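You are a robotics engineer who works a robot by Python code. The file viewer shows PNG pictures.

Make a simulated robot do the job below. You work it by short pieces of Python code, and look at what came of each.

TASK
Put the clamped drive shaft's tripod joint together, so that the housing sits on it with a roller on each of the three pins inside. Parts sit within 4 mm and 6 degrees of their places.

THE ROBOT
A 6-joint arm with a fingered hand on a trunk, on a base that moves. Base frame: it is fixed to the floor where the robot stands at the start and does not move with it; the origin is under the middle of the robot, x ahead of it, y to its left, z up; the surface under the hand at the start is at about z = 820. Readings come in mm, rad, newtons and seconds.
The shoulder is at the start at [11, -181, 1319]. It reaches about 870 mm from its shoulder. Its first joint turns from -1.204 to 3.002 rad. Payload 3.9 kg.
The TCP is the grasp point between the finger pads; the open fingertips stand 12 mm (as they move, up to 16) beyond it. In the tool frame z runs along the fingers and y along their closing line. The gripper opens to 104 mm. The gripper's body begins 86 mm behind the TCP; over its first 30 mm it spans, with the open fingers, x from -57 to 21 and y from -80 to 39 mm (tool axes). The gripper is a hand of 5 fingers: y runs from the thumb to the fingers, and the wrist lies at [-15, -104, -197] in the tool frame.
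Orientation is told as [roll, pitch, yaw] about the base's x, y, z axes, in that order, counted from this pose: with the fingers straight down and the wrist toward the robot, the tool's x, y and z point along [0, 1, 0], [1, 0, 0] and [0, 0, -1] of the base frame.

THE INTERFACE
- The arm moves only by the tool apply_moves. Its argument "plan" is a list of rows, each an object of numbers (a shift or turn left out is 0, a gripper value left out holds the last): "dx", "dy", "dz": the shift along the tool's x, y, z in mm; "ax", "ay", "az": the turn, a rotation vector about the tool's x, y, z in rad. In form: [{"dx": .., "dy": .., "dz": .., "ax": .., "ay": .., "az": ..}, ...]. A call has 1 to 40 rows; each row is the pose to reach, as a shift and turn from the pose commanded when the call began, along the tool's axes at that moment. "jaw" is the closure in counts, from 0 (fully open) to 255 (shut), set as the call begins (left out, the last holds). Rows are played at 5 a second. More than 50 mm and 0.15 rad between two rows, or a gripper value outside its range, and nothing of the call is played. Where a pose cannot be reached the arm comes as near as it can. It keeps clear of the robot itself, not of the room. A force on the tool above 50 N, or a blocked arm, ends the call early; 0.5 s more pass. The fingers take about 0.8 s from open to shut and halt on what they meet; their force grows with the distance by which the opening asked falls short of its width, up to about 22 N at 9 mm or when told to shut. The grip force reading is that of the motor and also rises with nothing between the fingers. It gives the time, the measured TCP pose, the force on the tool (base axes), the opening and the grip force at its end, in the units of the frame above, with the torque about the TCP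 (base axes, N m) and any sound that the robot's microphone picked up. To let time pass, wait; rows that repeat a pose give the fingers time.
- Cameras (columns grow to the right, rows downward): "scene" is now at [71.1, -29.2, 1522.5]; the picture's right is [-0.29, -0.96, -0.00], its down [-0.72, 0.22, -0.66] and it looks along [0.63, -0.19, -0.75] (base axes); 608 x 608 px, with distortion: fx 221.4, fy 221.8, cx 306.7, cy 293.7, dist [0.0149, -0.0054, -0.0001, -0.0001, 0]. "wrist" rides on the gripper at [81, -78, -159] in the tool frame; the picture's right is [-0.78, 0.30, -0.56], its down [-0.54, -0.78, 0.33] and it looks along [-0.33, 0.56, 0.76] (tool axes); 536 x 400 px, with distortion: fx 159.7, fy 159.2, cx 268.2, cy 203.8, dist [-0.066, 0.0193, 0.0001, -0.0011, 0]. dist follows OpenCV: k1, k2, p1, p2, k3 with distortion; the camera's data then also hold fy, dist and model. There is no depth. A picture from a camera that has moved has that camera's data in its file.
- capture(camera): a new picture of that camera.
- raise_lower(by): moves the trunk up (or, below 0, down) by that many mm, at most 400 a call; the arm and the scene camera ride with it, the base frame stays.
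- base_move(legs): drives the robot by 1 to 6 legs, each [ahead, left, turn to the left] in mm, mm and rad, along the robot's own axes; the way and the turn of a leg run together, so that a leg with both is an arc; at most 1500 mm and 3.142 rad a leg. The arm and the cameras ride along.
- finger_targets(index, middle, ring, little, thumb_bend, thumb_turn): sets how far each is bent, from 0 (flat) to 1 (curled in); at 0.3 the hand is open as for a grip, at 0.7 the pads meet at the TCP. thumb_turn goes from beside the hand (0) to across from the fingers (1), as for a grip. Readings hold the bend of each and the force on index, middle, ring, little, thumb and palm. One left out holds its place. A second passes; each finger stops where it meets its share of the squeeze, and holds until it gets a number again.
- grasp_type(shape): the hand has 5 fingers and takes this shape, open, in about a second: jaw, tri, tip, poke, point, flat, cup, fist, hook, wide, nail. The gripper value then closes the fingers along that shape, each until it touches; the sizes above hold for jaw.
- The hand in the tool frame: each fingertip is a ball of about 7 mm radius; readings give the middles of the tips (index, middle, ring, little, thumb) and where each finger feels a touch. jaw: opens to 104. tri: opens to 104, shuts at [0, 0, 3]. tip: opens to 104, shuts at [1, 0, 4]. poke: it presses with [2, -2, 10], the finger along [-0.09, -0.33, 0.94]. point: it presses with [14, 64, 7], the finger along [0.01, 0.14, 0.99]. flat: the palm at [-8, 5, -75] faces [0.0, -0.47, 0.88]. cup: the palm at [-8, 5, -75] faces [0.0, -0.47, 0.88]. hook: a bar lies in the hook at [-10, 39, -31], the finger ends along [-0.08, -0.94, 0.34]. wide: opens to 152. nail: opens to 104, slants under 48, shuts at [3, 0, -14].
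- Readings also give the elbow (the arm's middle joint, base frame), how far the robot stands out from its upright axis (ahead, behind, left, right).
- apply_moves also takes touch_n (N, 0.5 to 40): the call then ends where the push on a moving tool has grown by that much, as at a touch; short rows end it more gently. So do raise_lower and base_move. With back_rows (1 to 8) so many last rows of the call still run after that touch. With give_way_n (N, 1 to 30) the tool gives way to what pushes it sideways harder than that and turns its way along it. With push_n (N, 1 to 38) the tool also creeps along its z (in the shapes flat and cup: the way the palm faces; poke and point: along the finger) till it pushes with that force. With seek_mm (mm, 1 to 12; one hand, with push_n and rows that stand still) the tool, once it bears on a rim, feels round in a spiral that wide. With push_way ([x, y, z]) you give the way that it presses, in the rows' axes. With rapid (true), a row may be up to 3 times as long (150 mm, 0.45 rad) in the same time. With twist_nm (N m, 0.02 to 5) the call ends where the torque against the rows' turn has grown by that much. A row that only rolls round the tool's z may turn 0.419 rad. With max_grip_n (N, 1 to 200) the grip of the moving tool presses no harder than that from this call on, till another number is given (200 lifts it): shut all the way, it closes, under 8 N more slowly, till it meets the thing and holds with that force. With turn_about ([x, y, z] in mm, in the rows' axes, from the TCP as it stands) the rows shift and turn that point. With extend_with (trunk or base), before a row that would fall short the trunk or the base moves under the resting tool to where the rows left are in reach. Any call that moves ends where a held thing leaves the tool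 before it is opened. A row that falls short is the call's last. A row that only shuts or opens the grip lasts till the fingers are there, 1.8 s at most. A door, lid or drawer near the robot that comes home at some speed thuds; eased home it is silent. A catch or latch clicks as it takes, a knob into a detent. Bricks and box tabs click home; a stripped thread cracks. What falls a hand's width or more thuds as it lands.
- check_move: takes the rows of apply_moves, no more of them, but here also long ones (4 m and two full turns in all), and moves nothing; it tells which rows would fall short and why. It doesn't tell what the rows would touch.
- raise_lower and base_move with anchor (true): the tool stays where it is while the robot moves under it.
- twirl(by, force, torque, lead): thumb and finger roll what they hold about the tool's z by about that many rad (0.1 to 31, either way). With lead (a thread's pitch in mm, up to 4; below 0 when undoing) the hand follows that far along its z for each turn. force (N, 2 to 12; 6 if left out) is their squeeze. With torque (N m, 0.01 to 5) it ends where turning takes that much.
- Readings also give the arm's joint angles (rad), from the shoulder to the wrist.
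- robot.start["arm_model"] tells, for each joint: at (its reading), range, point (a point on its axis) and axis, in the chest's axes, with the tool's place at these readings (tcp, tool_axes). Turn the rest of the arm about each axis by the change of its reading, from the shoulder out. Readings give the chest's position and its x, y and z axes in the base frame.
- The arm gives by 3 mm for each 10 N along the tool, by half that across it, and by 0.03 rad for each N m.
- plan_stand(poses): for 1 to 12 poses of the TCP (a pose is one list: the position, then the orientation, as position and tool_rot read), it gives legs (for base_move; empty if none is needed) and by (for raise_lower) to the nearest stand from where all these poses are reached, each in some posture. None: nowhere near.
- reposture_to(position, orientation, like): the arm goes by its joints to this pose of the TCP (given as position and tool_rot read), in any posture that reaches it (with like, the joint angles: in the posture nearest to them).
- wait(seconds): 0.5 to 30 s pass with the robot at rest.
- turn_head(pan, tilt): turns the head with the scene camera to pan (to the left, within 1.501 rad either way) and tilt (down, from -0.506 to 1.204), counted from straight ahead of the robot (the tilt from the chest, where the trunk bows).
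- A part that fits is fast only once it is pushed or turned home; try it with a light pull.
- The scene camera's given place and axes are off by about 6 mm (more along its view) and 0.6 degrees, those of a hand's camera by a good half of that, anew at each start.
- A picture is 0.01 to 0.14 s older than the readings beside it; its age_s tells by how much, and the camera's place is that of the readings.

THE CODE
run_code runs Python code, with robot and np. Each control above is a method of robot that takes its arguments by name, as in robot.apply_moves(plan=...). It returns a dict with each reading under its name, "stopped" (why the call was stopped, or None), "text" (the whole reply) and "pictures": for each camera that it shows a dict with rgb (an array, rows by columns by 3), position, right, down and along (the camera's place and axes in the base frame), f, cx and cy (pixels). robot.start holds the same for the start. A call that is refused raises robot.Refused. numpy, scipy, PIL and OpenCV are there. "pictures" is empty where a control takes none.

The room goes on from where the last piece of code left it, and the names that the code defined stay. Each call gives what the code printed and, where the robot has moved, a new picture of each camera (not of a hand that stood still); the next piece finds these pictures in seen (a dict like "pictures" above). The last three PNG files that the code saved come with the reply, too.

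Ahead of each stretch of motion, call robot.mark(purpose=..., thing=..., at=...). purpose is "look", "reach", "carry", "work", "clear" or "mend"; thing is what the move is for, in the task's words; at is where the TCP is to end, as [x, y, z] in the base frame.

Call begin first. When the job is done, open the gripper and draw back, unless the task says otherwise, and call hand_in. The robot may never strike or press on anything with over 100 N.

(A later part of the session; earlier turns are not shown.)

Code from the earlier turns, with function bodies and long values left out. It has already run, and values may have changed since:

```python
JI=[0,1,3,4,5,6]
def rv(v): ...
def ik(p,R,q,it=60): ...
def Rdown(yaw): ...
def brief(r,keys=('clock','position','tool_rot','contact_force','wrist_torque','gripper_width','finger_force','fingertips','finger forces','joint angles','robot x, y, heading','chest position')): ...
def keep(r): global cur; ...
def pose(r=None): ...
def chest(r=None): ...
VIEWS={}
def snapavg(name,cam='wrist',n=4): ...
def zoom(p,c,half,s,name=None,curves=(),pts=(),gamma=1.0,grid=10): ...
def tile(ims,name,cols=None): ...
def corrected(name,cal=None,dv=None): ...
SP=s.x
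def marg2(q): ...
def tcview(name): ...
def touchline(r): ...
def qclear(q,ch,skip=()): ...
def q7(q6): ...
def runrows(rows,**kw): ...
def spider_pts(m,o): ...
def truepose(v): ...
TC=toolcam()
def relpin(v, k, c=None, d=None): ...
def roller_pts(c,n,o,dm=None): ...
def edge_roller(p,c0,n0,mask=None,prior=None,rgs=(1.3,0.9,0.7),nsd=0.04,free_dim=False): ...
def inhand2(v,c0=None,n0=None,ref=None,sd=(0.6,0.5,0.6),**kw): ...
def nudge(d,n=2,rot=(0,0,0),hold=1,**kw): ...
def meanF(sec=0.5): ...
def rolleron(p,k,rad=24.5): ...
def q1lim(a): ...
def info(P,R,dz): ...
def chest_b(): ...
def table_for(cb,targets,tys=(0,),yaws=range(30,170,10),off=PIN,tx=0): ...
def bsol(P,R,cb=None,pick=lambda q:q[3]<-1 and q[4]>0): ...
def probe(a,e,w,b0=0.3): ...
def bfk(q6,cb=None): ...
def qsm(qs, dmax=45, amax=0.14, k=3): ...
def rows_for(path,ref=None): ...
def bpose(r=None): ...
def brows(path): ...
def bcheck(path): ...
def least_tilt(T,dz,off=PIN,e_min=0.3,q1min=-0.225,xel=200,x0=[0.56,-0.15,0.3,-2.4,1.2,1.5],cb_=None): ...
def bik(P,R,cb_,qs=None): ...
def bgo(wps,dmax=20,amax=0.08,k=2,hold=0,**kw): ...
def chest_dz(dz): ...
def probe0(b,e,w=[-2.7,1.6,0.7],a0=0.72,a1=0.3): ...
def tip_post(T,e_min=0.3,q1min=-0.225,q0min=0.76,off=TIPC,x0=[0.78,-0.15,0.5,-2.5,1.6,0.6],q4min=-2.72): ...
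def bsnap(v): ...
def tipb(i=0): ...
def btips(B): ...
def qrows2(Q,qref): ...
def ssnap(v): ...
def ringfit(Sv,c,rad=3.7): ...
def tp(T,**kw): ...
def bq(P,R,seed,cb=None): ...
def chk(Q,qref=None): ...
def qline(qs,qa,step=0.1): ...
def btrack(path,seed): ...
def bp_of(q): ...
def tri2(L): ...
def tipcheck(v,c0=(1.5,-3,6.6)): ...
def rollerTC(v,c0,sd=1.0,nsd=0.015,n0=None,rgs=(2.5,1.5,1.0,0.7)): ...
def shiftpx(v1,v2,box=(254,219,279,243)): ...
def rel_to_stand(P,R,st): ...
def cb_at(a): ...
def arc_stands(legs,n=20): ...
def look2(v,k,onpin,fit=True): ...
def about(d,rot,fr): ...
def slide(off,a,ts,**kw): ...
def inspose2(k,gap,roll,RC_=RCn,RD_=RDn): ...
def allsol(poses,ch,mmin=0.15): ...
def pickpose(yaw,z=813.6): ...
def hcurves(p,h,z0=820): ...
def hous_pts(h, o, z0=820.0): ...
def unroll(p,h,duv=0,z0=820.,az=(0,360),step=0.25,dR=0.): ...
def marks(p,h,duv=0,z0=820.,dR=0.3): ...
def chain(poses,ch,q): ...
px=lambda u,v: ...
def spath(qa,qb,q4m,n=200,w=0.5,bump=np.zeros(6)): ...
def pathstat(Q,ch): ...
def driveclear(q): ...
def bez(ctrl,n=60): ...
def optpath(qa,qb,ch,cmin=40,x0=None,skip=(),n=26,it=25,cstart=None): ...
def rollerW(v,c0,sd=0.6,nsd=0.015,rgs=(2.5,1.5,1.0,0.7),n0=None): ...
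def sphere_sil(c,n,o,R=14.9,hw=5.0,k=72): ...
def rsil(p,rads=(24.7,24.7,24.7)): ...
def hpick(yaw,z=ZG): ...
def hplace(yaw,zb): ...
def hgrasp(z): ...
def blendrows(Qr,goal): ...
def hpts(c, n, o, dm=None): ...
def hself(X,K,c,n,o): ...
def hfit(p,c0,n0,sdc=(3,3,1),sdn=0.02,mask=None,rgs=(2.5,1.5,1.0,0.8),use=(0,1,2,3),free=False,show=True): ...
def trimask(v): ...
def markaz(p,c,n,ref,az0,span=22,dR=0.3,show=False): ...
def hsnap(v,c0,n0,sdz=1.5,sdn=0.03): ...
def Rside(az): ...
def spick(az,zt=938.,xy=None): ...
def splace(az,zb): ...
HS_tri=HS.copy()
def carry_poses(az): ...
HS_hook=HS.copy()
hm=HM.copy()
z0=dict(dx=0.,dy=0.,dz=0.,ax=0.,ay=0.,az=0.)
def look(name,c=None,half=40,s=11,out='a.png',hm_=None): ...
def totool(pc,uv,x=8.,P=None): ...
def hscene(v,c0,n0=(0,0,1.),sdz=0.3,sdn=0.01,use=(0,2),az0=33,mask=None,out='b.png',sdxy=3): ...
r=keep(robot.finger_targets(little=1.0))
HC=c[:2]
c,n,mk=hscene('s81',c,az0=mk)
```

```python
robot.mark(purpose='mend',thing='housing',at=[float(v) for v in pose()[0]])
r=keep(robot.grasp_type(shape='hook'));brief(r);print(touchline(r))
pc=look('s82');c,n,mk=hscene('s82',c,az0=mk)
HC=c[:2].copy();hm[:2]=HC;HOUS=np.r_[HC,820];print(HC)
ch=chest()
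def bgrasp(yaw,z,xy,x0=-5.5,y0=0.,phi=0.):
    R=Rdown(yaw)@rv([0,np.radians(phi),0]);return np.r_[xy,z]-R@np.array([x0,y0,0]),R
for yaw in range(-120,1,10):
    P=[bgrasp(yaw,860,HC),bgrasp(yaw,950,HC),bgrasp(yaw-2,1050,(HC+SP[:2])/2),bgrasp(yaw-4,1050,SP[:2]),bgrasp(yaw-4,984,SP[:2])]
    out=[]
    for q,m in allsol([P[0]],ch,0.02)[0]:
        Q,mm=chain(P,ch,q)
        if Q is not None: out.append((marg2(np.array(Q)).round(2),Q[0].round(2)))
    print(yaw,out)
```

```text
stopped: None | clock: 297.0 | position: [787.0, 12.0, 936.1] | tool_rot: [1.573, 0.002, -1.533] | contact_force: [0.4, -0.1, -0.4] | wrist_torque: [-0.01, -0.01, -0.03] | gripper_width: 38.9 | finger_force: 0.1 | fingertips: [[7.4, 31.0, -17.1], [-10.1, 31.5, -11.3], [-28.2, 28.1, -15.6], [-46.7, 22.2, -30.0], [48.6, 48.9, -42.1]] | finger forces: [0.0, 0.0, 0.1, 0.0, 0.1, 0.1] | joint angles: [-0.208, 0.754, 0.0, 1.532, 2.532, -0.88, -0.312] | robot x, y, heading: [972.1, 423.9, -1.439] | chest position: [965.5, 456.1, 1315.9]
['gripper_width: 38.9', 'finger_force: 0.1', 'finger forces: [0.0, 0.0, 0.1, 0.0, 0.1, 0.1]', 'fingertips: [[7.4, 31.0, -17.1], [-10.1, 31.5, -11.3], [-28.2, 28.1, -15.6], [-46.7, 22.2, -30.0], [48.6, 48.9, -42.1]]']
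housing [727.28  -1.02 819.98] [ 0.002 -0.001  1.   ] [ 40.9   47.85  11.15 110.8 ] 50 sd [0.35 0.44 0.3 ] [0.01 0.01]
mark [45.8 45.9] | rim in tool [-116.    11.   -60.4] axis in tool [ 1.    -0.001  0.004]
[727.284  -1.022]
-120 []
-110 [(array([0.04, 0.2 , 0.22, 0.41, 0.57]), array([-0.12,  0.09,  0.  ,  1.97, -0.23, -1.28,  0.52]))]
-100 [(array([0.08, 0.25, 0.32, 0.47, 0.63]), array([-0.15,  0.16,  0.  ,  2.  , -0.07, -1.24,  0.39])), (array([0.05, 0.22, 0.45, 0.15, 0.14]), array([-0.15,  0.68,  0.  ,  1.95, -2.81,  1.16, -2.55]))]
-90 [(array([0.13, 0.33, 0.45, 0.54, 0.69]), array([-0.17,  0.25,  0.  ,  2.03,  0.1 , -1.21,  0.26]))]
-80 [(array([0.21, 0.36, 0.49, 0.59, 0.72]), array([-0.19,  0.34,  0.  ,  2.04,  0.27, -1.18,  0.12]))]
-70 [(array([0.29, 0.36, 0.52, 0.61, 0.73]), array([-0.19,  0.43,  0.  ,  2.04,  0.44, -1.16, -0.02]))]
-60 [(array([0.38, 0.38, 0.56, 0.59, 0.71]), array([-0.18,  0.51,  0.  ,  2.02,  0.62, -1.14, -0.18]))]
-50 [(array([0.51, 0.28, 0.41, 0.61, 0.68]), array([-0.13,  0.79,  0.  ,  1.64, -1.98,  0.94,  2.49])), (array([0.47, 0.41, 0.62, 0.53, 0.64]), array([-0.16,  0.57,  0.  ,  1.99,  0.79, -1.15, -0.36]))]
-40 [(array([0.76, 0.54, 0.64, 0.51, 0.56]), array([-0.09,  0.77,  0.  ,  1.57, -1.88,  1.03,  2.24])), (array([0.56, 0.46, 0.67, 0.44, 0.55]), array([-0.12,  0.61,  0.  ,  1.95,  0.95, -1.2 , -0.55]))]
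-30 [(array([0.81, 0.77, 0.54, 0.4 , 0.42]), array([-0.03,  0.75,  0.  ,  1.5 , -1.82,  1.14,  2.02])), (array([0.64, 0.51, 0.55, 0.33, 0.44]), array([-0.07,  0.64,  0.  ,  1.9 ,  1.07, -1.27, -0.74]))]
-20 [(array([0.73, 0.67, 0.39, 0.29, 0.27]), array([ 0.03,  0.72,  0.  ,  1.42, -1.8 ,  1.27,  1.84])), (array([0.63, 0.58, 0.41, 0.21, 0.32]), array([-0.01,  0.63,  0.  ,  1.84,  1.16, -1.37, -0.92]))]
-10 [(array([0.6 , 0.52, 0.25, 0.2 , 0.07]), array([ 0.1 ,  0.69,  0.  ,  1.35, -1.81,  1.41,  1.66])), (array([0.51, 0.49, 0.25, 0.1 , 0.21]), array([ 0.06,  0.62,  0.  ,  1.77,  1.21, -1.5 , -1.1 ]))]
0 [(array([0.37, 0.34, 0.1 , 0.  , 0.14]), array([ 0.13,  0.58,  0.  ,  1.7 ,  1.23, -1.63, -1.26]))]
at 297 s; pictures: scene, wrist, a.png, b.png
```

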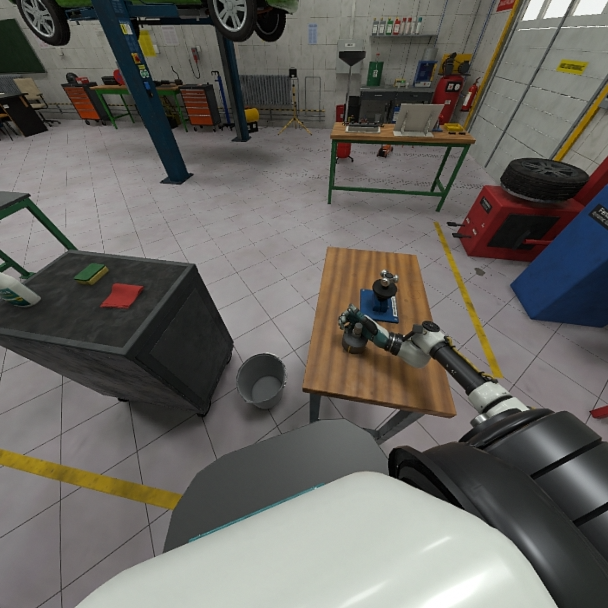

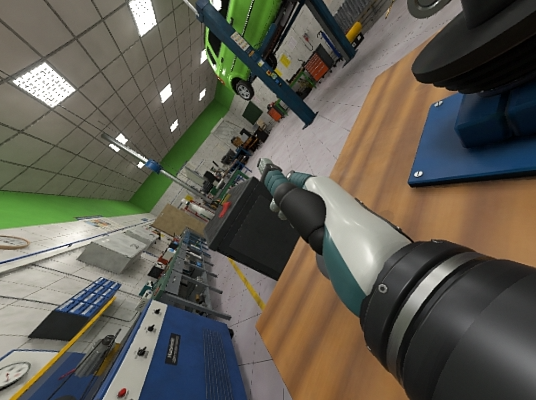

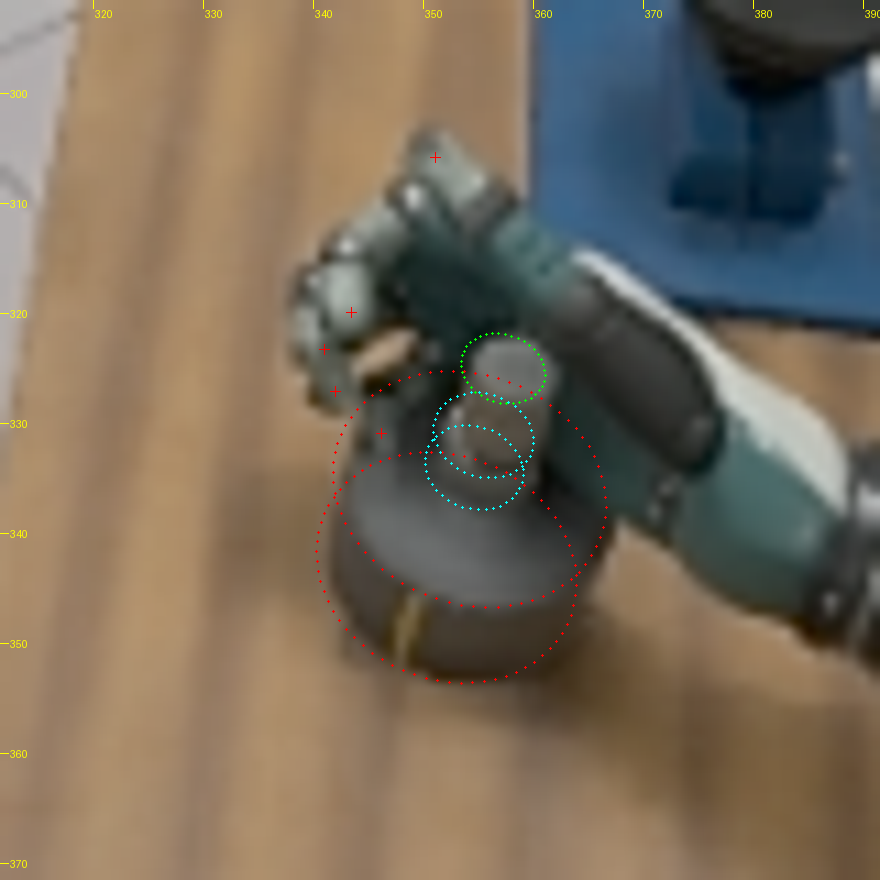

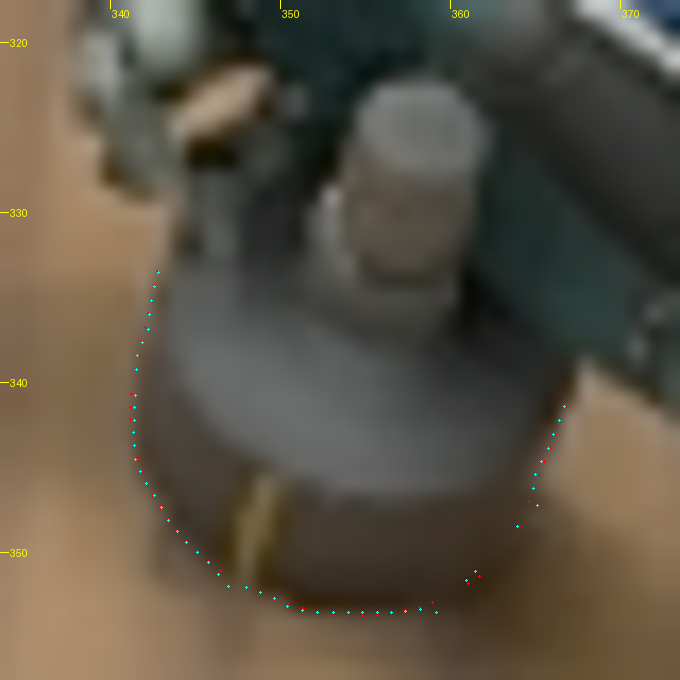

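```python
HS=np.r_[HS_hook[:-2],[[48,48,-42,10],[42,20,-62,14],[32,-10,-80,20],[20,-35,-100,20]]]
Pm,Rm=pose();qn=np.array(cur['joint angles'])
toq=lambda P,R,q:ik(ch[1].T@(P-ch[0]),ch[1].T@R,q)[0]
q1=toq(Pm+Rm@[14,0,-3.5],Rm,qn);q2=toq(Pm+Rm@[40,0,-4],Rm,q1);qa7=toq(Pm+Rm@[66,0,-4],Rm,q2)
goal=bgrasp(-60,950,HC);qb7=toq(*goal,np.array([-0.13,0.65,0,2.2,0.7,-1.3,0]))
print(qa7.round(2),qb7.round(2),qclear(qa7,ch),qclear(qb7,ch))
ctrl=optpath(qa7[JI],qb7[JI],ch,cmin=30)
Q=bez(ctrl,30);P,L,A=pathstat(Q,ch);print(L,A);print(P.round(0)[::3]);print([qclear(q7(q),ch)[:2] for q in Q[::2]])
Qr=qsm([q1[JI],q2[JI]]+list(Q),dmax=22,amax=0.13);rows=blendrows(Qr,goal)
print(len(rows),[(round(x['dx']),round(x['dy']),round(x['dz']),round(np.linalg.norm([x['ax'],x['ay'],x['az']]),2)) for x in rows[:9]])
print([qclear(q7(q),ch)[:2] for q in Qr]);print(robot.check_move(plan=rows)['text'])
```

```text
[-0.29  0.96  0.    1.7   2.75 -0.74 -0.32] [-0.17  0.74  0.    2.23  0.73 -1.25  0.06] (17.1, 'stem', 2) (21.5, 'stem', 18)
86 1.64
[[ 783.   12. 1002.]
 [ 781.    3.  999.]
 [ 780.   -1.  994.]
 [ 778.   -3.  989.]
 [ 775.   -4.  983.]
 [ 772.   -4.  977.]
 [ 768.   -5.  972.]
 [ 761.   -6.  968.]
 [ 752.   -7.  963.]
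 [ 740.   -4.  957.]]
[(17.1, 'stem'), (29.0, 'stem'), (30.1, 'stem'), (30.1, 'stem'), (30.0, 'stem'), (29.9, 'stem'), (30.1, 'stem'), (30.6, 'stem'), (31.6, 'stem'), (33.0, 'stem'), (34.9, 'stem'), (36.9, 'stem'), (36.8, 'stem'), (34.3, 'stem'), (26.6, 'stem')]
end corr [3.8 1.2 1.3] [-0.001  0.004  0.001]
18 [(7, 1, -3, np.float64(0.0)), (20, 1, -6, np.float64(0.0)), (41, 2, -9, np.float64(0.0)), (56, 3, -9, np.float64(0.03)), (62, 6, -9, np.float64(0.11)), (59, 10, -10, np.float64(0.24)), (56, 13, -11, np.float64(0.36)), (51, 14, -12, np.float64(0.49)), (47, 15, -14, np.float64(0.62))]
[(-3.4, 'stem'), (1.3, 'stem'), (4.6, 'stem'), (14.6, 'stem'), (26.9, 'stem'), (29.4, 'stem'), (29.2, 'stem'), (29.0, 'stem'), (28.9, 'stem'), (29.1, 'stem'), (29.9, 'stem'), (31.2, 'stem'), (33.2, 'stem'), (35.3, 'stem'), (34.5, 'stem'), (29.9, 'stem'), (24.7, 'stem'), (21.5, 'stem')]
every row is in reach
fingertips at the last pose, as now bent (base frame): [[754.0, -21.0, 966.0], [740.0, -31.0, 960.0], [722.0, -36.0, 965.0], [702.0, -40.0, 979.0], [799.0, -16.0, 991.0]]
at 297 s; pictures: scene, wrist
```

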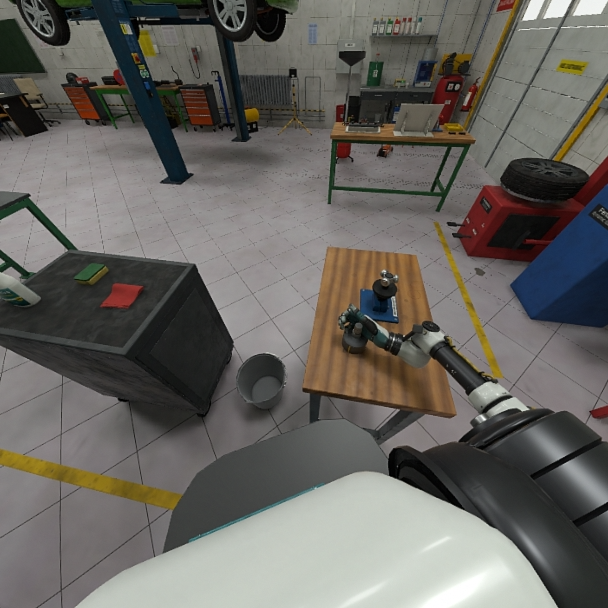

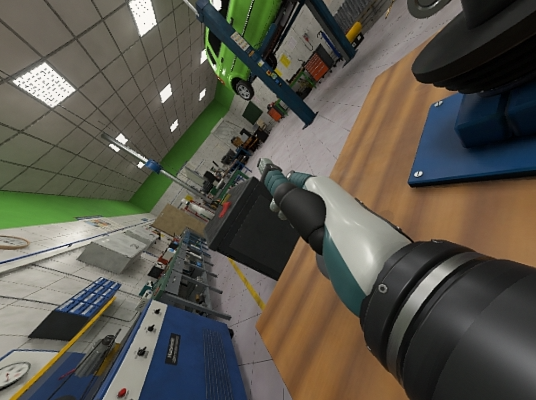

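```python
robot.mark(purpose='mend',thing='housing',at=[float(v) for v in goal[0]])
r=runrows(rows);print('out of reach' in r['text'])
Pm,Rm=pose()
if Pm[2]>944 and r['stopped'] is None:
    r=keep(robot.grasp_type(shape='jaw'));brief(r)
def handmask(v,rad=10.):
    t=VIEWS[v]['tips'];o=TC['position'];S=[np.r_[t[i],rad] for i in range(5)]
    for i,b_,r_ in ((0,[9,58,-45],13),(1,[-10,58,-45],13),(2,[-28,58,-45],13),(3,[-44,55,-55],13),(4,[0,-58,-35],15)):
        for a_ in (0.25,0.5,0.75,1): S.append(np.r_[t[i]*(1-a_)+np.array(b_)*a_,r_])
    S+=[np.r_[h[:3],h[3]+3] for h in HS_tri[11:23]]+[np.array([0,-55,-45,20.]),np.array([0,-52,-75,24.])]
    def m(X,uv):
        D=X-o;Ln=np.linalg.norm(D,axis=1);D=D/Ln[:,None];occ=np.zeros(len(X),bool)
        for s_ in S:
            tt=D@(s_[:3]-o);occ|=(np.linalg.norm(o+D*tt[:,None]-s_[:3],axis=1)<s_[3])&(tt<Ln+5)
        return occ
    return m
def hwrist(v,c0,n0,maz,sdz=1.0,sdn=0.005,sdxy=3,use=(0,1,2,3),out='z.png',snap=True):
    if snap: snapavg(v)
    p=tcview(v);c,n,im=hfit(p,c0,n0,sdc=(sdxy,sdxy,sdz),sdn=sdn,mask=handmask(v),use=use);P_,R_=VIEWS[v]['tcp']
    mk=markaz(p,c,n,R_.T@np.array([1.,0,0]),maz);print('mark',np.round(mk,1),'| world rim',(P_+R_@c).round(2),'axis',(R_@n).round(4));im.save(out);return c,n,np.mean(mk)
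Pm,Rm=pose();ct,nt,mkw=hwrist('w81',Rm.T@(np.r_[HC,820]-Pm),Rm.T@[0,0,1.],45.8)
```

```text
(np.float64(21.3), np.float64(0.128), 18)
stopped: None | clock: 301.1 | position: [732.4, 2.8, 949.1] | tool_rot: [-0.001, -0.004, -1.047] | contact_force: [0.6, -0.9, -0.5] | wrist_torque: [0.01, 0.02, -0.02] | gripper_width: 39.7 | finger_force: 0.1 | fingertips: [[7.5, 33.3, -16.0], [-9.2, 36.8, -9.9], [-27.8, 31.2, -16.3], [-46.7, 22.2, -30.0], [48.6, 48.9, -42.1]] | finger forces: [0.0, 0.1, 0.1, 0.1, 0.1, 0.1] | joint angles: [-0.159, 0.712, 0.0, 2.244, 0.71, -1.271, 0.056] | robot x, y, heading: [972.1, 423.9, -1.439] | chest position: [965.8, 455.9, 1316.0]
['gripper_width: 39.7', 'finger_force: 0.1', 'finger forces: [0.0, 0.1, 0.1, 0.1, 0.1, 0.1]', 'fingertips: [[7.5, 33.3, -16.0], [-9.2, 36.8, -9.9], [-27.8, 31.2, -16.3], [-46.7, 22.2, -30.0], [48.6, 48.9, -42.1]]']
False
stopped: None | clock: 302.0 | position: [732.6, 2.7, 948.7] | tool_rot: [-0.001, -0.004, -1.047] | contact_force: [0.3, 0.7, -1.0] | wrist_torque: [-0.03, 0.02, 0.01] | gripper_width: 95.6 | finger_force: 0.0 | fingertips: [[6.2, 58.0, 2.7], [-11.4, 56.8, 3.9], [-28.5, 58.7, -0.2], [-43.9, 55.5, -19.2], [7.0, -54.3, 2.7]] | finger forces: [0.0, 0.0, 0.0, 0.1, 0.0, 0.0] | joint angles: [-0.159, 0.71, 0.0, 2.243, 0.71, -1.272, 0.054] | robot x, y, heading: [972.1, 423.9, -1.439] | chest position: [965.8, 455.9, 1316.0]
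housing [ -5.7   -1.24 129.  ] [-0.001 -0.002 -1.   ] [ 40.9   47.85  11.15 110.8 ] 139 sd [0.19 0.17 0.49] [0.003 0.003]
mark [45.3 45.3] | world rim [727.19   0.41 819.7 ] axis [-0.003  0.005  1.   ]
at 302 s; pictures: scene, wrist, z.png
```

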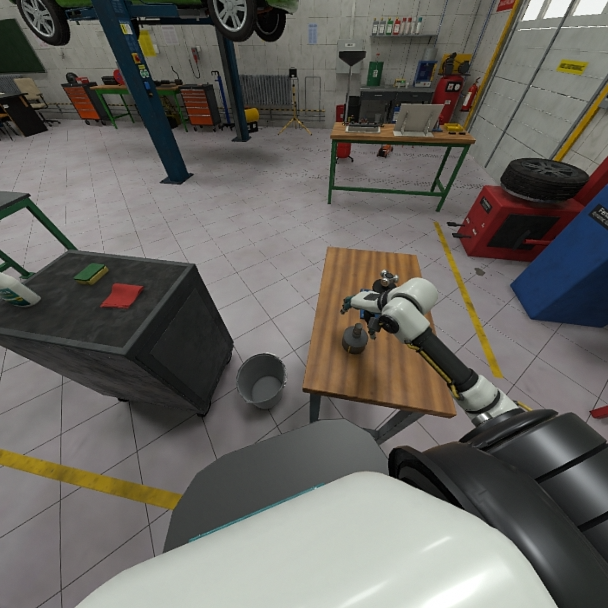

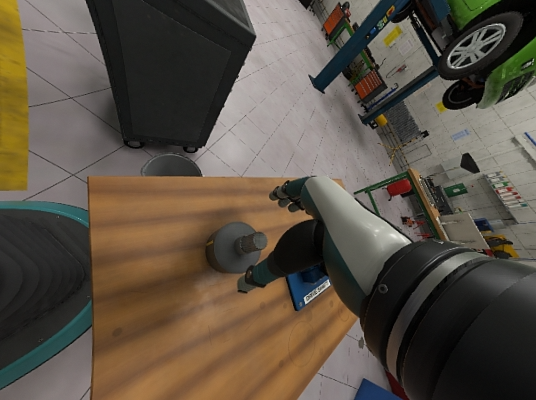

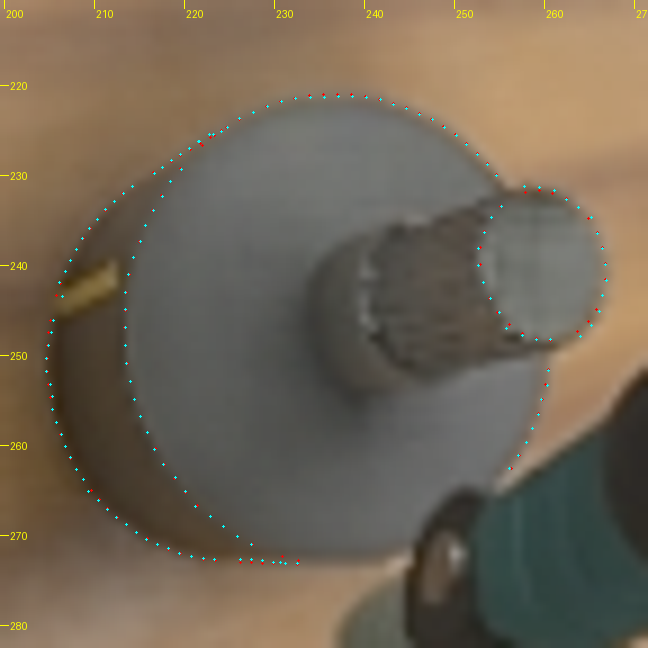

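```python
robot.mark(purpose='reach',thing='housing',at=[732.3,2.5,857.])
rows=[dict(dx=0.,dy=0.,dz=float(z)) for z in (6,20,40,60,72,76)]
r=keep(robot.apply_moves(plan=rows,jaw=0));brief(r)
if r['stopped'] is None and np.linalg.norm(r['contact_force'])<2:
    dz=cur['position'][2]-856.5
    r=keep(robot.apply_moves(plan=[dict(dz=float(dz*k/8)) for k in range(1,9)],touch_n=2.5));brief(r);print(touchline(r))
Pm,Rm=pose();ct,nt,mkw=hwrist('w82',Rm.T@(np.r_[727.2,-0.3,820]-Pm),Rm.T@[0,0,1.],45.5)
hm[:2]=HC;pc=look('s83',c=[727,0,880])
```

```text
stopped: None | clock: 303.9 | position: [732.8, 1.6, 873.4] | tool_rot: [0.0, -0.004, -1.047] | contact_force: [-0.2, 0.1, -1.0] | wrist_torque: [0.02, -0.01, -0.01] | gripper_width: 97.9 | finger_force: 0.1 | fingertips: [[6.2, 58.0, 2.7], [-11.0, 58.9, 4.0], [-28.5, 58.7, -0.2], [-42.7, 57.0, -19.3], [-0.4, -58.3, 1.2]] | finger forces: [0.1, 0.0, 0.0, 0.0, 0.1, 0.0] | joint angles: [-0.183, 0.52, 0.0, 2.07, 0.614, -1.176, -0.148] | robot x, y, heading: [972.1, 423.9, -1.439] | chest position: [965.7, 456.0, 1315.3]
stopped: None | clock: 305.9 | position: [733.0, 1.6, 856.5] | tool_rot: [-0.001, -0.004, -1.047] | contact_force: [-0.2, -1.3, -0.6] | wrist_torque: [0.02, 0.0, 0.0] | gripper_width: 97.9 | finger_force: 0.1 | fingertips: [[6.2, 58.0, 2.7], [-11.0, 58.9, 4.0], [-28.5, 58.7, -0.2], [-42.7, 57.0, -19.3], [-0.4, -58.3, 1.2]] | finger forces: [0.0, 0.1, 0.0, 0.0, 0.0, 0.1] | joint angles: [-0.183, 0.482, 0.0, 2.025, 0.597, -1.15, -0.192] | robot x, y, heading: [972.1, 423.9, -1.439] | chest position: [965.8, 456.0, 1315.3]
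['gripper_width: 97.9', 'finger_force: 0.1', 'finger forces: [0.0, 0.1, 0.0, 0.0, 0.0, 0.1]', 'fingertips: [[6.2, 58.0, 2.7], [-11.0, 58.9, 4.0], [-28.5, 58.7, -0.2], [-42.7, 57.0, -19.3], [-0.4, -58.3, 1.2]]']
housing [-6.68 -1.21 36.54] [-0.     0.008 -1.   ] [ 40.9   47.85  11.15 110.8 ] 87 sd [0.16 0.29 0.44] [0.003 0.004]
mark [45.5 45.4] | world rim [726.65  -0.84 819.96] axis [ 0.003 -0.003  1.   ]
at 306 s; pictures: scene, wrist, z.png, a.png
```

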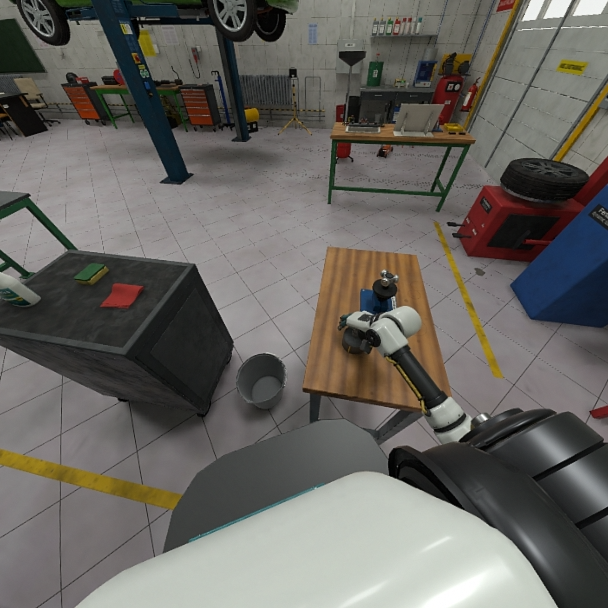

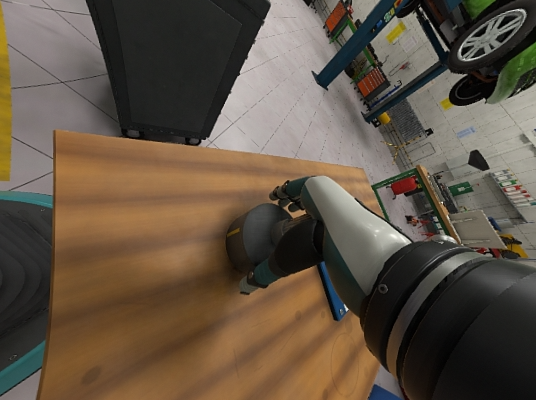

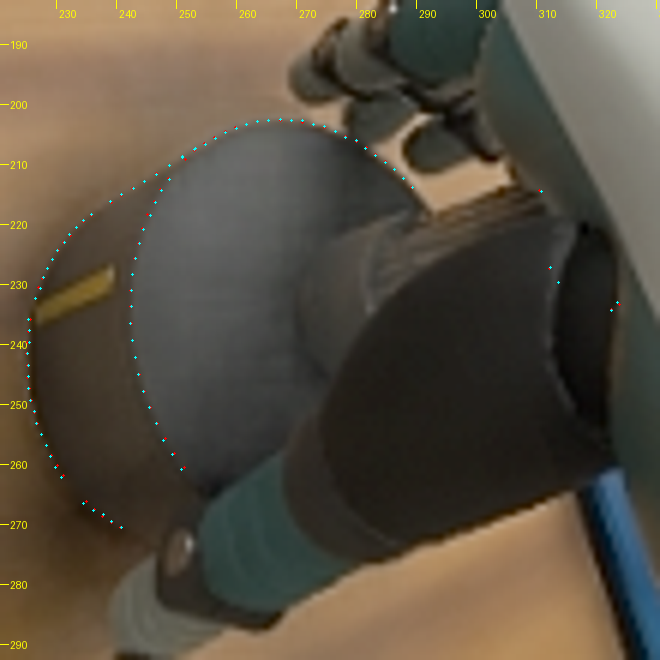

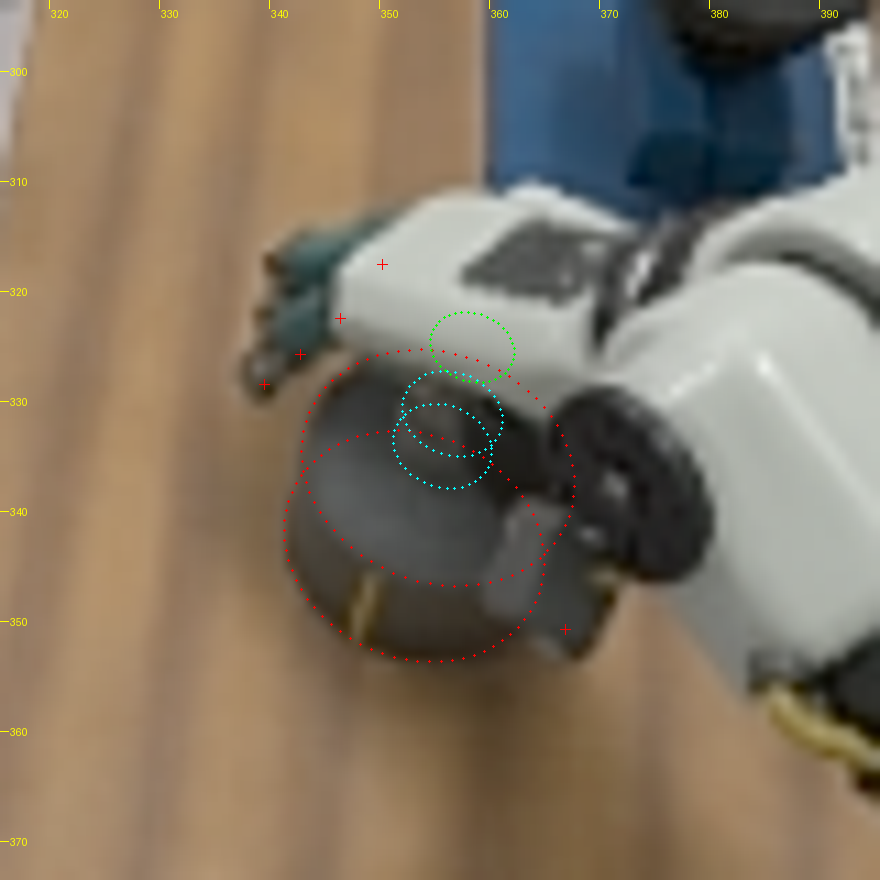

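```python
r=keep(robot.apply_moves(plan=[z0]*10,jaw=255,max_grip_n=200));print(r['text'])
ct,nt,mkw=hwrist('w83',ct,nt,45.5,use=(0,1,2))
```

```text
clock: 308.7
position: [733.0, 2.0, 856.5]
tool_rot: [-0.005, -0.004, -1.045]
contact_force: [0.4, 1.2, 0.4]
mean force: [0.02, 0.5, 0.27]
wrist_torque: [-0.07, 0.0, 0.1]
gripper_width: 78.4
finger_force: 22.2
shape: jaw
bend: [0.45, 0.42, 0.47, 0.48, 0.36, 0.99]
finger forces: [9.6, 7.0, 3.1, 0.0, 20.4, 0.3]
fingertips: [[6.8, 38.7, 4.2], [-11.3, 42.8, 4.1], [-28.5, 38.5, 0.5], [-42.9, 39.2, -11.5], [-0.3, -48.6, 4.6]]
touch: [[6.1, 37.5, 4.1], [-10.2, 39.1, 4.3], [-26.4, 34.1, 1.1], -, [-0.2, -43.0, -2.0]]
joint angles: [-0.185, 0.483, 0.0, 2.025, 0.6, -1.147, -0.195]
elbow: [638.5, 397.0, 1024.5]
joints allow a turn about the tool's z of: [0.873, -1.571]
trunk travel left (down, up): [-419.0, 39.0]
robot x, y, heading: [972.1, 423.9, -1.439]
stands out: [462.0, 309.0, 284.0, 408.0]
chest position: [965.7, 456.2, 1315.3]
chest axes: [[0.1347, -0.9909, -0.0044], [0.9909, 0.1347, 0.003], [-0.0024, -0.0048, 1.0]]
head pan, tilt: [-0.298, 0.845]
stops so far: 1
housing [-6.54 -1.19 35.46] [-0.001  0.006 -1.   ] [ 40.9   47.85  11.15 110.8 ] 73 sd [0.21 0.38 0.78] [0.003 0.004]
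mark [45.5 45.4] | world rim [726.66  -0.47 821.07] axis [0.004 0.    1.   ]
at 309 s; pictures: scene, wrist, z.png
```

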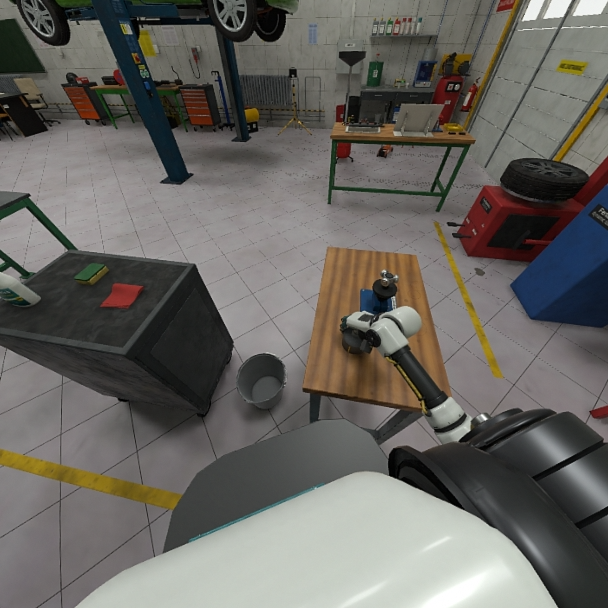

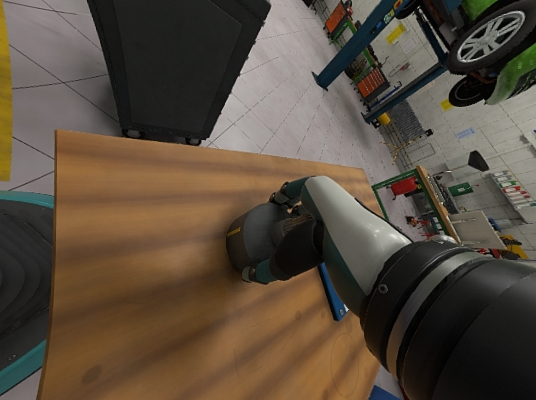

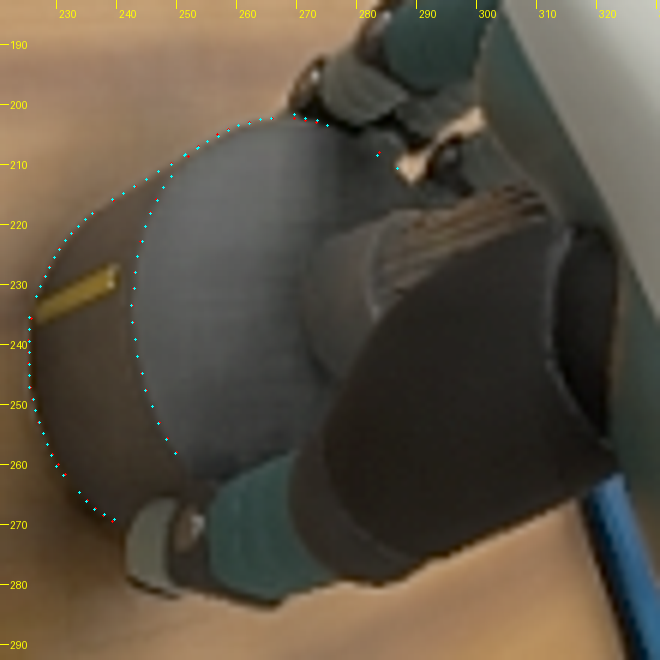

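```python
def gr(r): print(r['stopped'],'bend',r['bend'],'forces',r['finger forces'],'F',r.get('mean force',r['contact_force']),'T',r['wrist_torque'],'pos',r['position'],r['tool_rot'],'\n   tips',r['fingertips'],'\n   ',[l for l in r['text'].split('\n') if l.startswith(('touch','heard'))])
r=keep(robot.finger_targets(middle=0.6,ring=0.6));gr(r)
r=keep(robot.wait(seconds=1.0));gr(r)
ct,nt,mkw=hwrist('w84',ct,nt,45.5,use=(0,1,2))
```

```text
None bend [0.46, 0.42, 0.47, 0.48, 0.37, 0.99] forces [9.1, 5.9, 5.1, 0.0, 20.2, 0.0] F [0.21, 0.41, 0.2] T [-0.17, -0.05, 0.1] pos [733.3, 1.6, 856.5] [-0.004, -0.008, -1.044] 
   tips [[6.4, 37.2, 3.6], [-11.6, 43.0, 4.4], [-28.7, 37.0, 0.8], [-42.9, 39.2, -11.5], [-0.3, -48.6, 4.6]] 
    ['touch: [[4.9, 36.8, 4.4], [-11.4, 37.5, 3.7], [-27.0, 33.1, 0.9], -, [-1.1, -43.5, -0.8]]']
None bend [0.46, 0.42, 0.47, 0.48, 0.37, 0.99] forces [9.2, 6.1, 5.0, 0.0, 20.1, 0.2] F [0.38, 0.46, -0.03] T [-0.23, -0.07, 0.07] pos [733.3, 1.7, 856.6] [-0.006, -0.008, -1.044] 
   tips [[6.4, 37.2, 3.6], [-11.8, 42.7, 5.1], [-28.7, 37.0, 0.8], [-42.9, 39.2, -11.5], [-0.3, -48.6, 4.6]] 
    ['touch: [[4.6, 37.0, 4.3], [-11.8, 38.5, 5.2], [-27.4, 32.9, 1.2], -, [-0.3, -42.4, -1.1]]']
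housing [-6.59 -1.82 35.24] [-0.002  0.006 -1.   ] [ 40.9   47.85  11.15 110.8 ] 73 sd [0.19 0.34 0.66] [0.003 0.004]
mark [45.3 45.3] | world rim [726.65  -0.39 821.39] axis [0.002 0.004 1.   ]
at 311 s; pictures: scene, wrist, z.png
```

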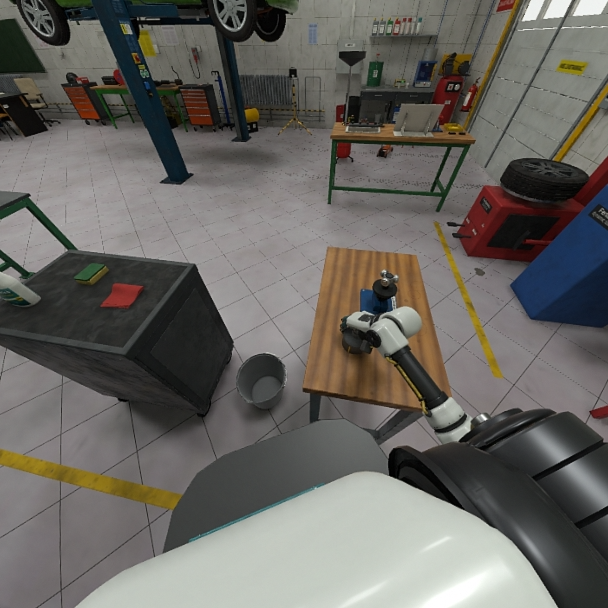

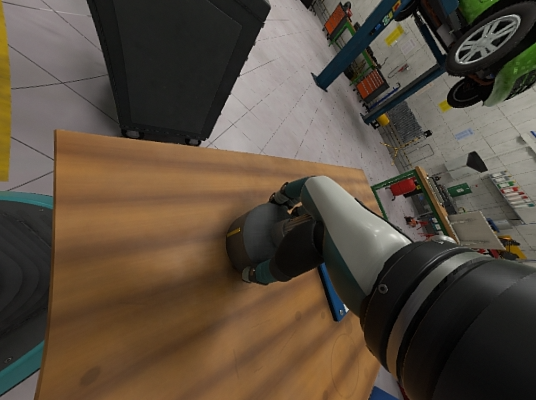

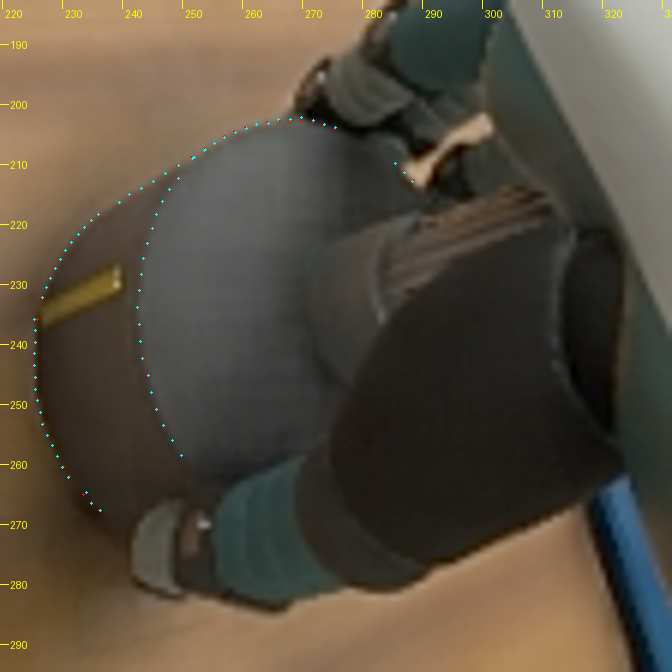

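```python
robot.mark(purpose='carry',thing='housing',at=[733.,2.,866.])
rows=[dict(dz=-float(z)) for z in (1,2,3,4,5,6,7,8,8,8,8)]
r=keep(robot.apply_moves(plan=rows));gr(r)
ct,nt,mkw=hwrist('w85',ct+[0,0,2],nt,45.5,use=(0,1,2),sdz=3,sdn=0.02)
```

```text
None bend [0.46, 0.42, 0.47, 0.48, 0.37, 0.98] forces [9.4, 5.8, 5.1, 0.0, 19.3, 0.1] F [-0.12, 0.73, -13.83] T [-0.05, -0.05, 0.0] pos [732.5, -0.1, 859.3] [0.0, -0.002, -1.05] 
   tips [[6.4, 37.2, 3.6], [-11.8, 42.7, 5.1], [-29.4, 35.3, 2.2], [-42.9, 39.2, -11.5], [1.2, -47.5, 4.0]] 
    ['touch: [[6.7, 37.6, 5.0], [-11.4, 38.5, 4.6], [-27.3, 31.3, 0.8], -, [0.2, -42.9, 0.4]]']
housing [-6.14 -2.13 37.57] [-0.015  0.018 -1.   ] [ 40.9   47.85  11.15 110.8 ] 65 sd [0.28 0.53 1.11] [0.005 0.008]
mark [43.7 43.8] | world rim [726.15  -1.37 821.72] axis [-0.005 -0.021  1.   ]
at 313 s; pictures: scene, wrist, z.png
```

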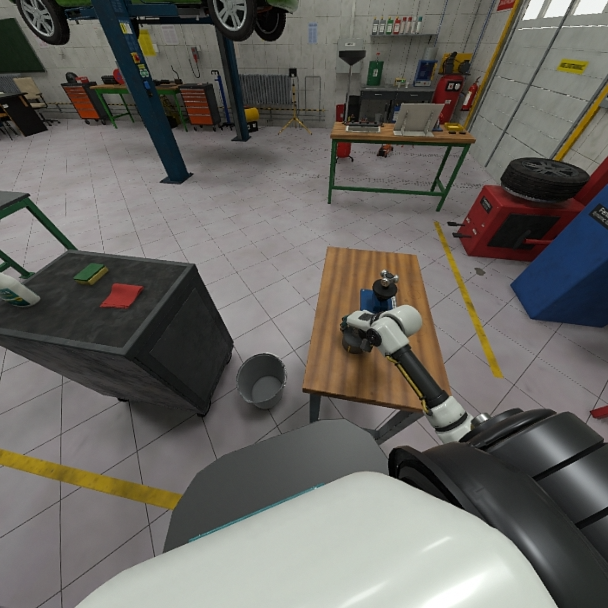

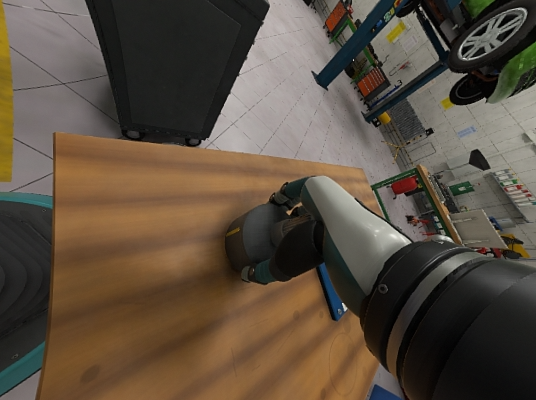

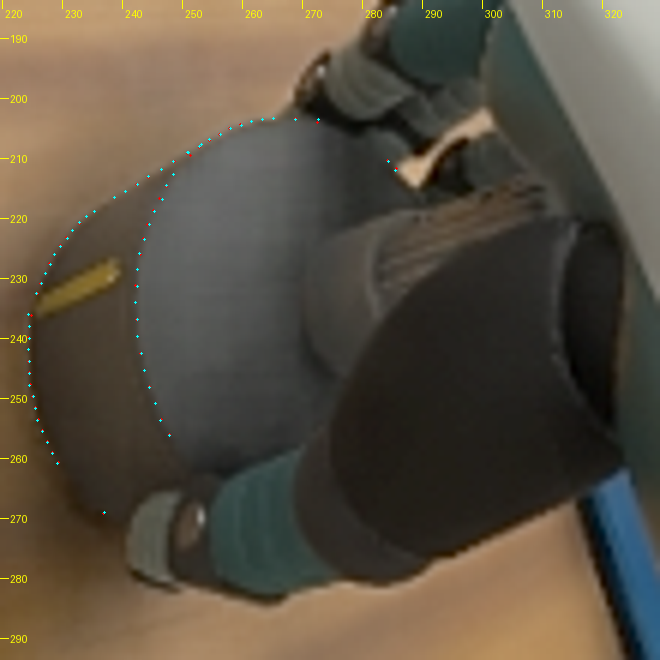

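```python
r=keep(robot.wait(seconds=1.5));gr(r)
ct,nt,mkw=hwrist('w86',ct,nt,44,use=(0,1,2),sdz=3,sdn=0.02)
ims=[zoom(tcview(v),(262,238),48,6,gamma=0.6) for v in ('w84','w85','w86')];tile(ims,'a.png')
```

```text
None bend [0.46, 0.42, 0.47, 0.48, 0.37, 0.98] forces [9.2, 5.8, 5.3, 0.1, 19.3, 0.0] F [0.29, 0.47, -14.04] T [-0.03, -0.12, 0.0] pos [732.4, -0.2, 859.4] [-0.001, -0.003, -1.048] 
   tips [[6.4, 37.2, 3.6], [-11.8, 42.7, 5.1], [-29.4, 35.3, 2.2], [-42.9, 39.2, -11.5], [1.2, -47.5, 4.0]] 
    ['touch: [[6.4, 37.4, 3.8], [-10.6, 37.6, 5.8], [-26.7, 31.3, 0.8], -, [0.1, -43.0, 0.2]]']
housing [-6.13 -2.23 37.57] [-0.014  0.018 -1.   ] [ 40.9   47.85  11.15 110.8 ] 70 sd [0.26 0.49 1.03] [0.004 0.007]
mark [44. 44.] | world rim [726.    -1.44 821.82] axis [-0.004 -0.02   1.   ]
at 314 s; pictures: scene, wrist, z.png, a.png
```

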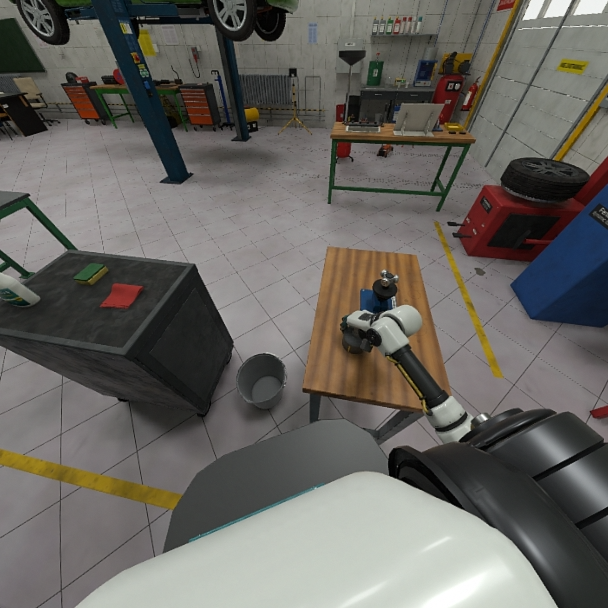

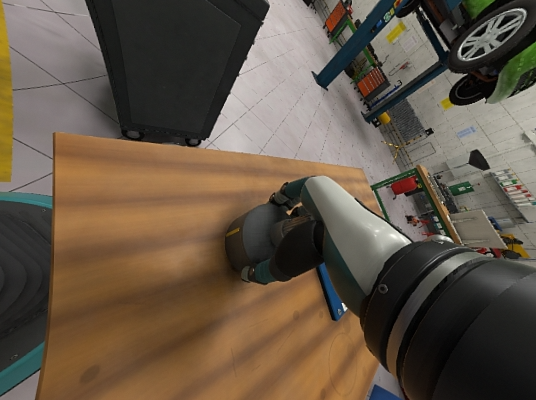

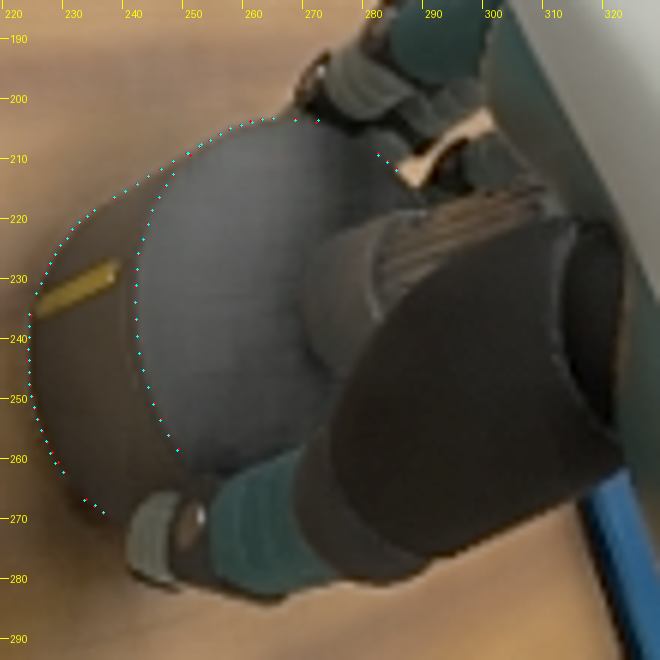

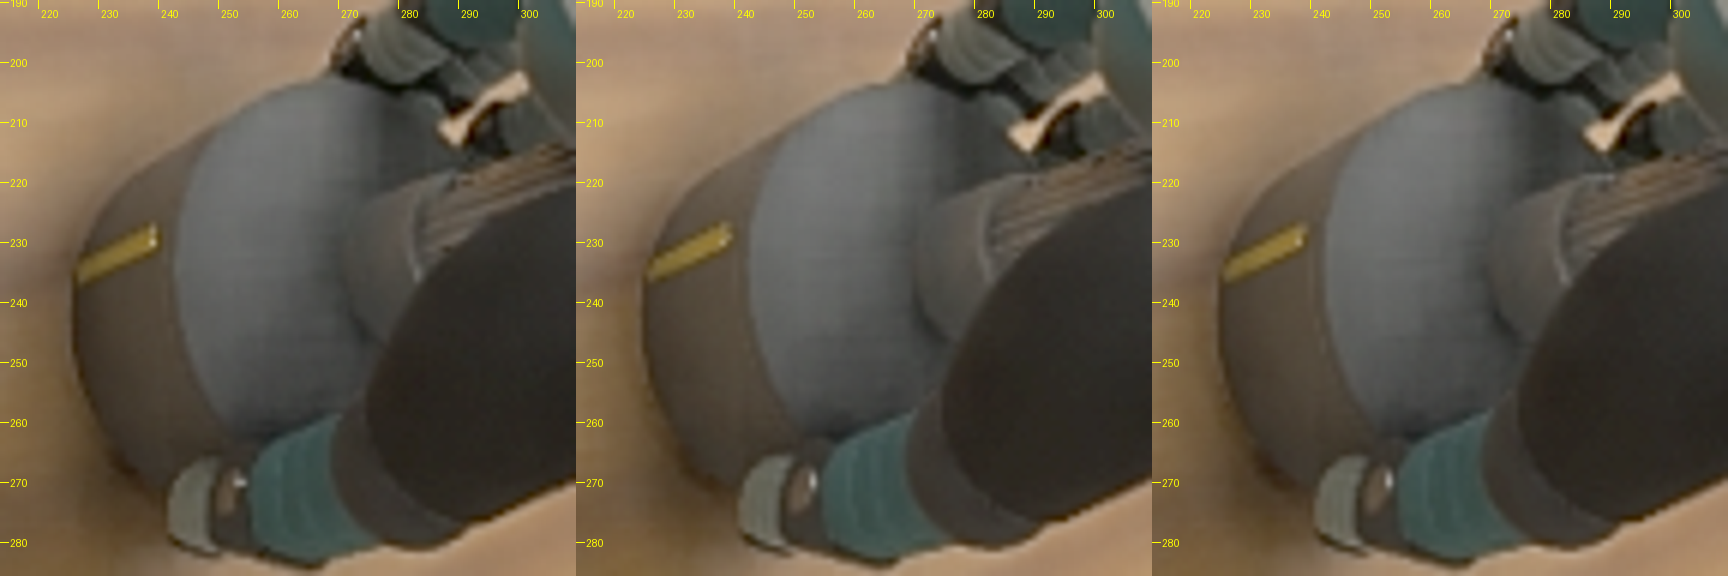

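```python
rows=[dict(dz=-float(z)) for z in (1,2,3,4,5,6,6,6,6)]
r=keep(robot.apply_moves(plan=rows));gr(r)
ct,nt,mkw=hwrist('w87',ct+[0,0,1],nt,44,use=(0,1,2),sdz=3,sdn=0.02)
print(shiftpx('w86','w87',(226,215,262,255)),shiftpx('w84','w86',(226,215,262,255)))
ims=[zoom(tcview(v),(262,238),48,6,gamma=0.6) for v in ('w84','w86','w87')];tile(ims,'a.png')
```

```text
None bend [0.46, 0.42, 0.47, 0.48, 0.37, 0.98] forces [9.4, 5.7, 5.4, 0.0, 19.3, 0.0] F [-0.12, 0.19, -13.81] T [-0.02, -0.08, -0.03] pos [732.7, 1.4, 865.2] [-0.002, -0.003, -1.048] 
   tips [[6.4, 37.2, 3.6], [-12.9, 42.3, 5.1], [-29.3, 37.4, 2.1], [-42.9, 39.2, -11.5], [1.6, -47.9, 3.7]] 
    ['touch: [[6.6, 35.7, 4.2], [-10.6, 38.2, 5.7], [-26.8, 33.2, 2.3], -, [1.2, -42.5, 0.9]]']
housing [-7.43 -2.51 43.81] [-0.006  0.006 -1.   ] [ 40.9   47.85  11.15 110.8 ] 64 sd [0.43 0.65 1.97] [0.005 0.009]
mark [44. 44.] | world rim [725.    -0.29 821.4 ] axis [-0.002 -0.004  1.   ]
(0.98, array([-1.937,  2.179])) (0.985, array([-0.757, -0.082]))
at 316 s; pictures: scene, wrist, z.png, a.png
```

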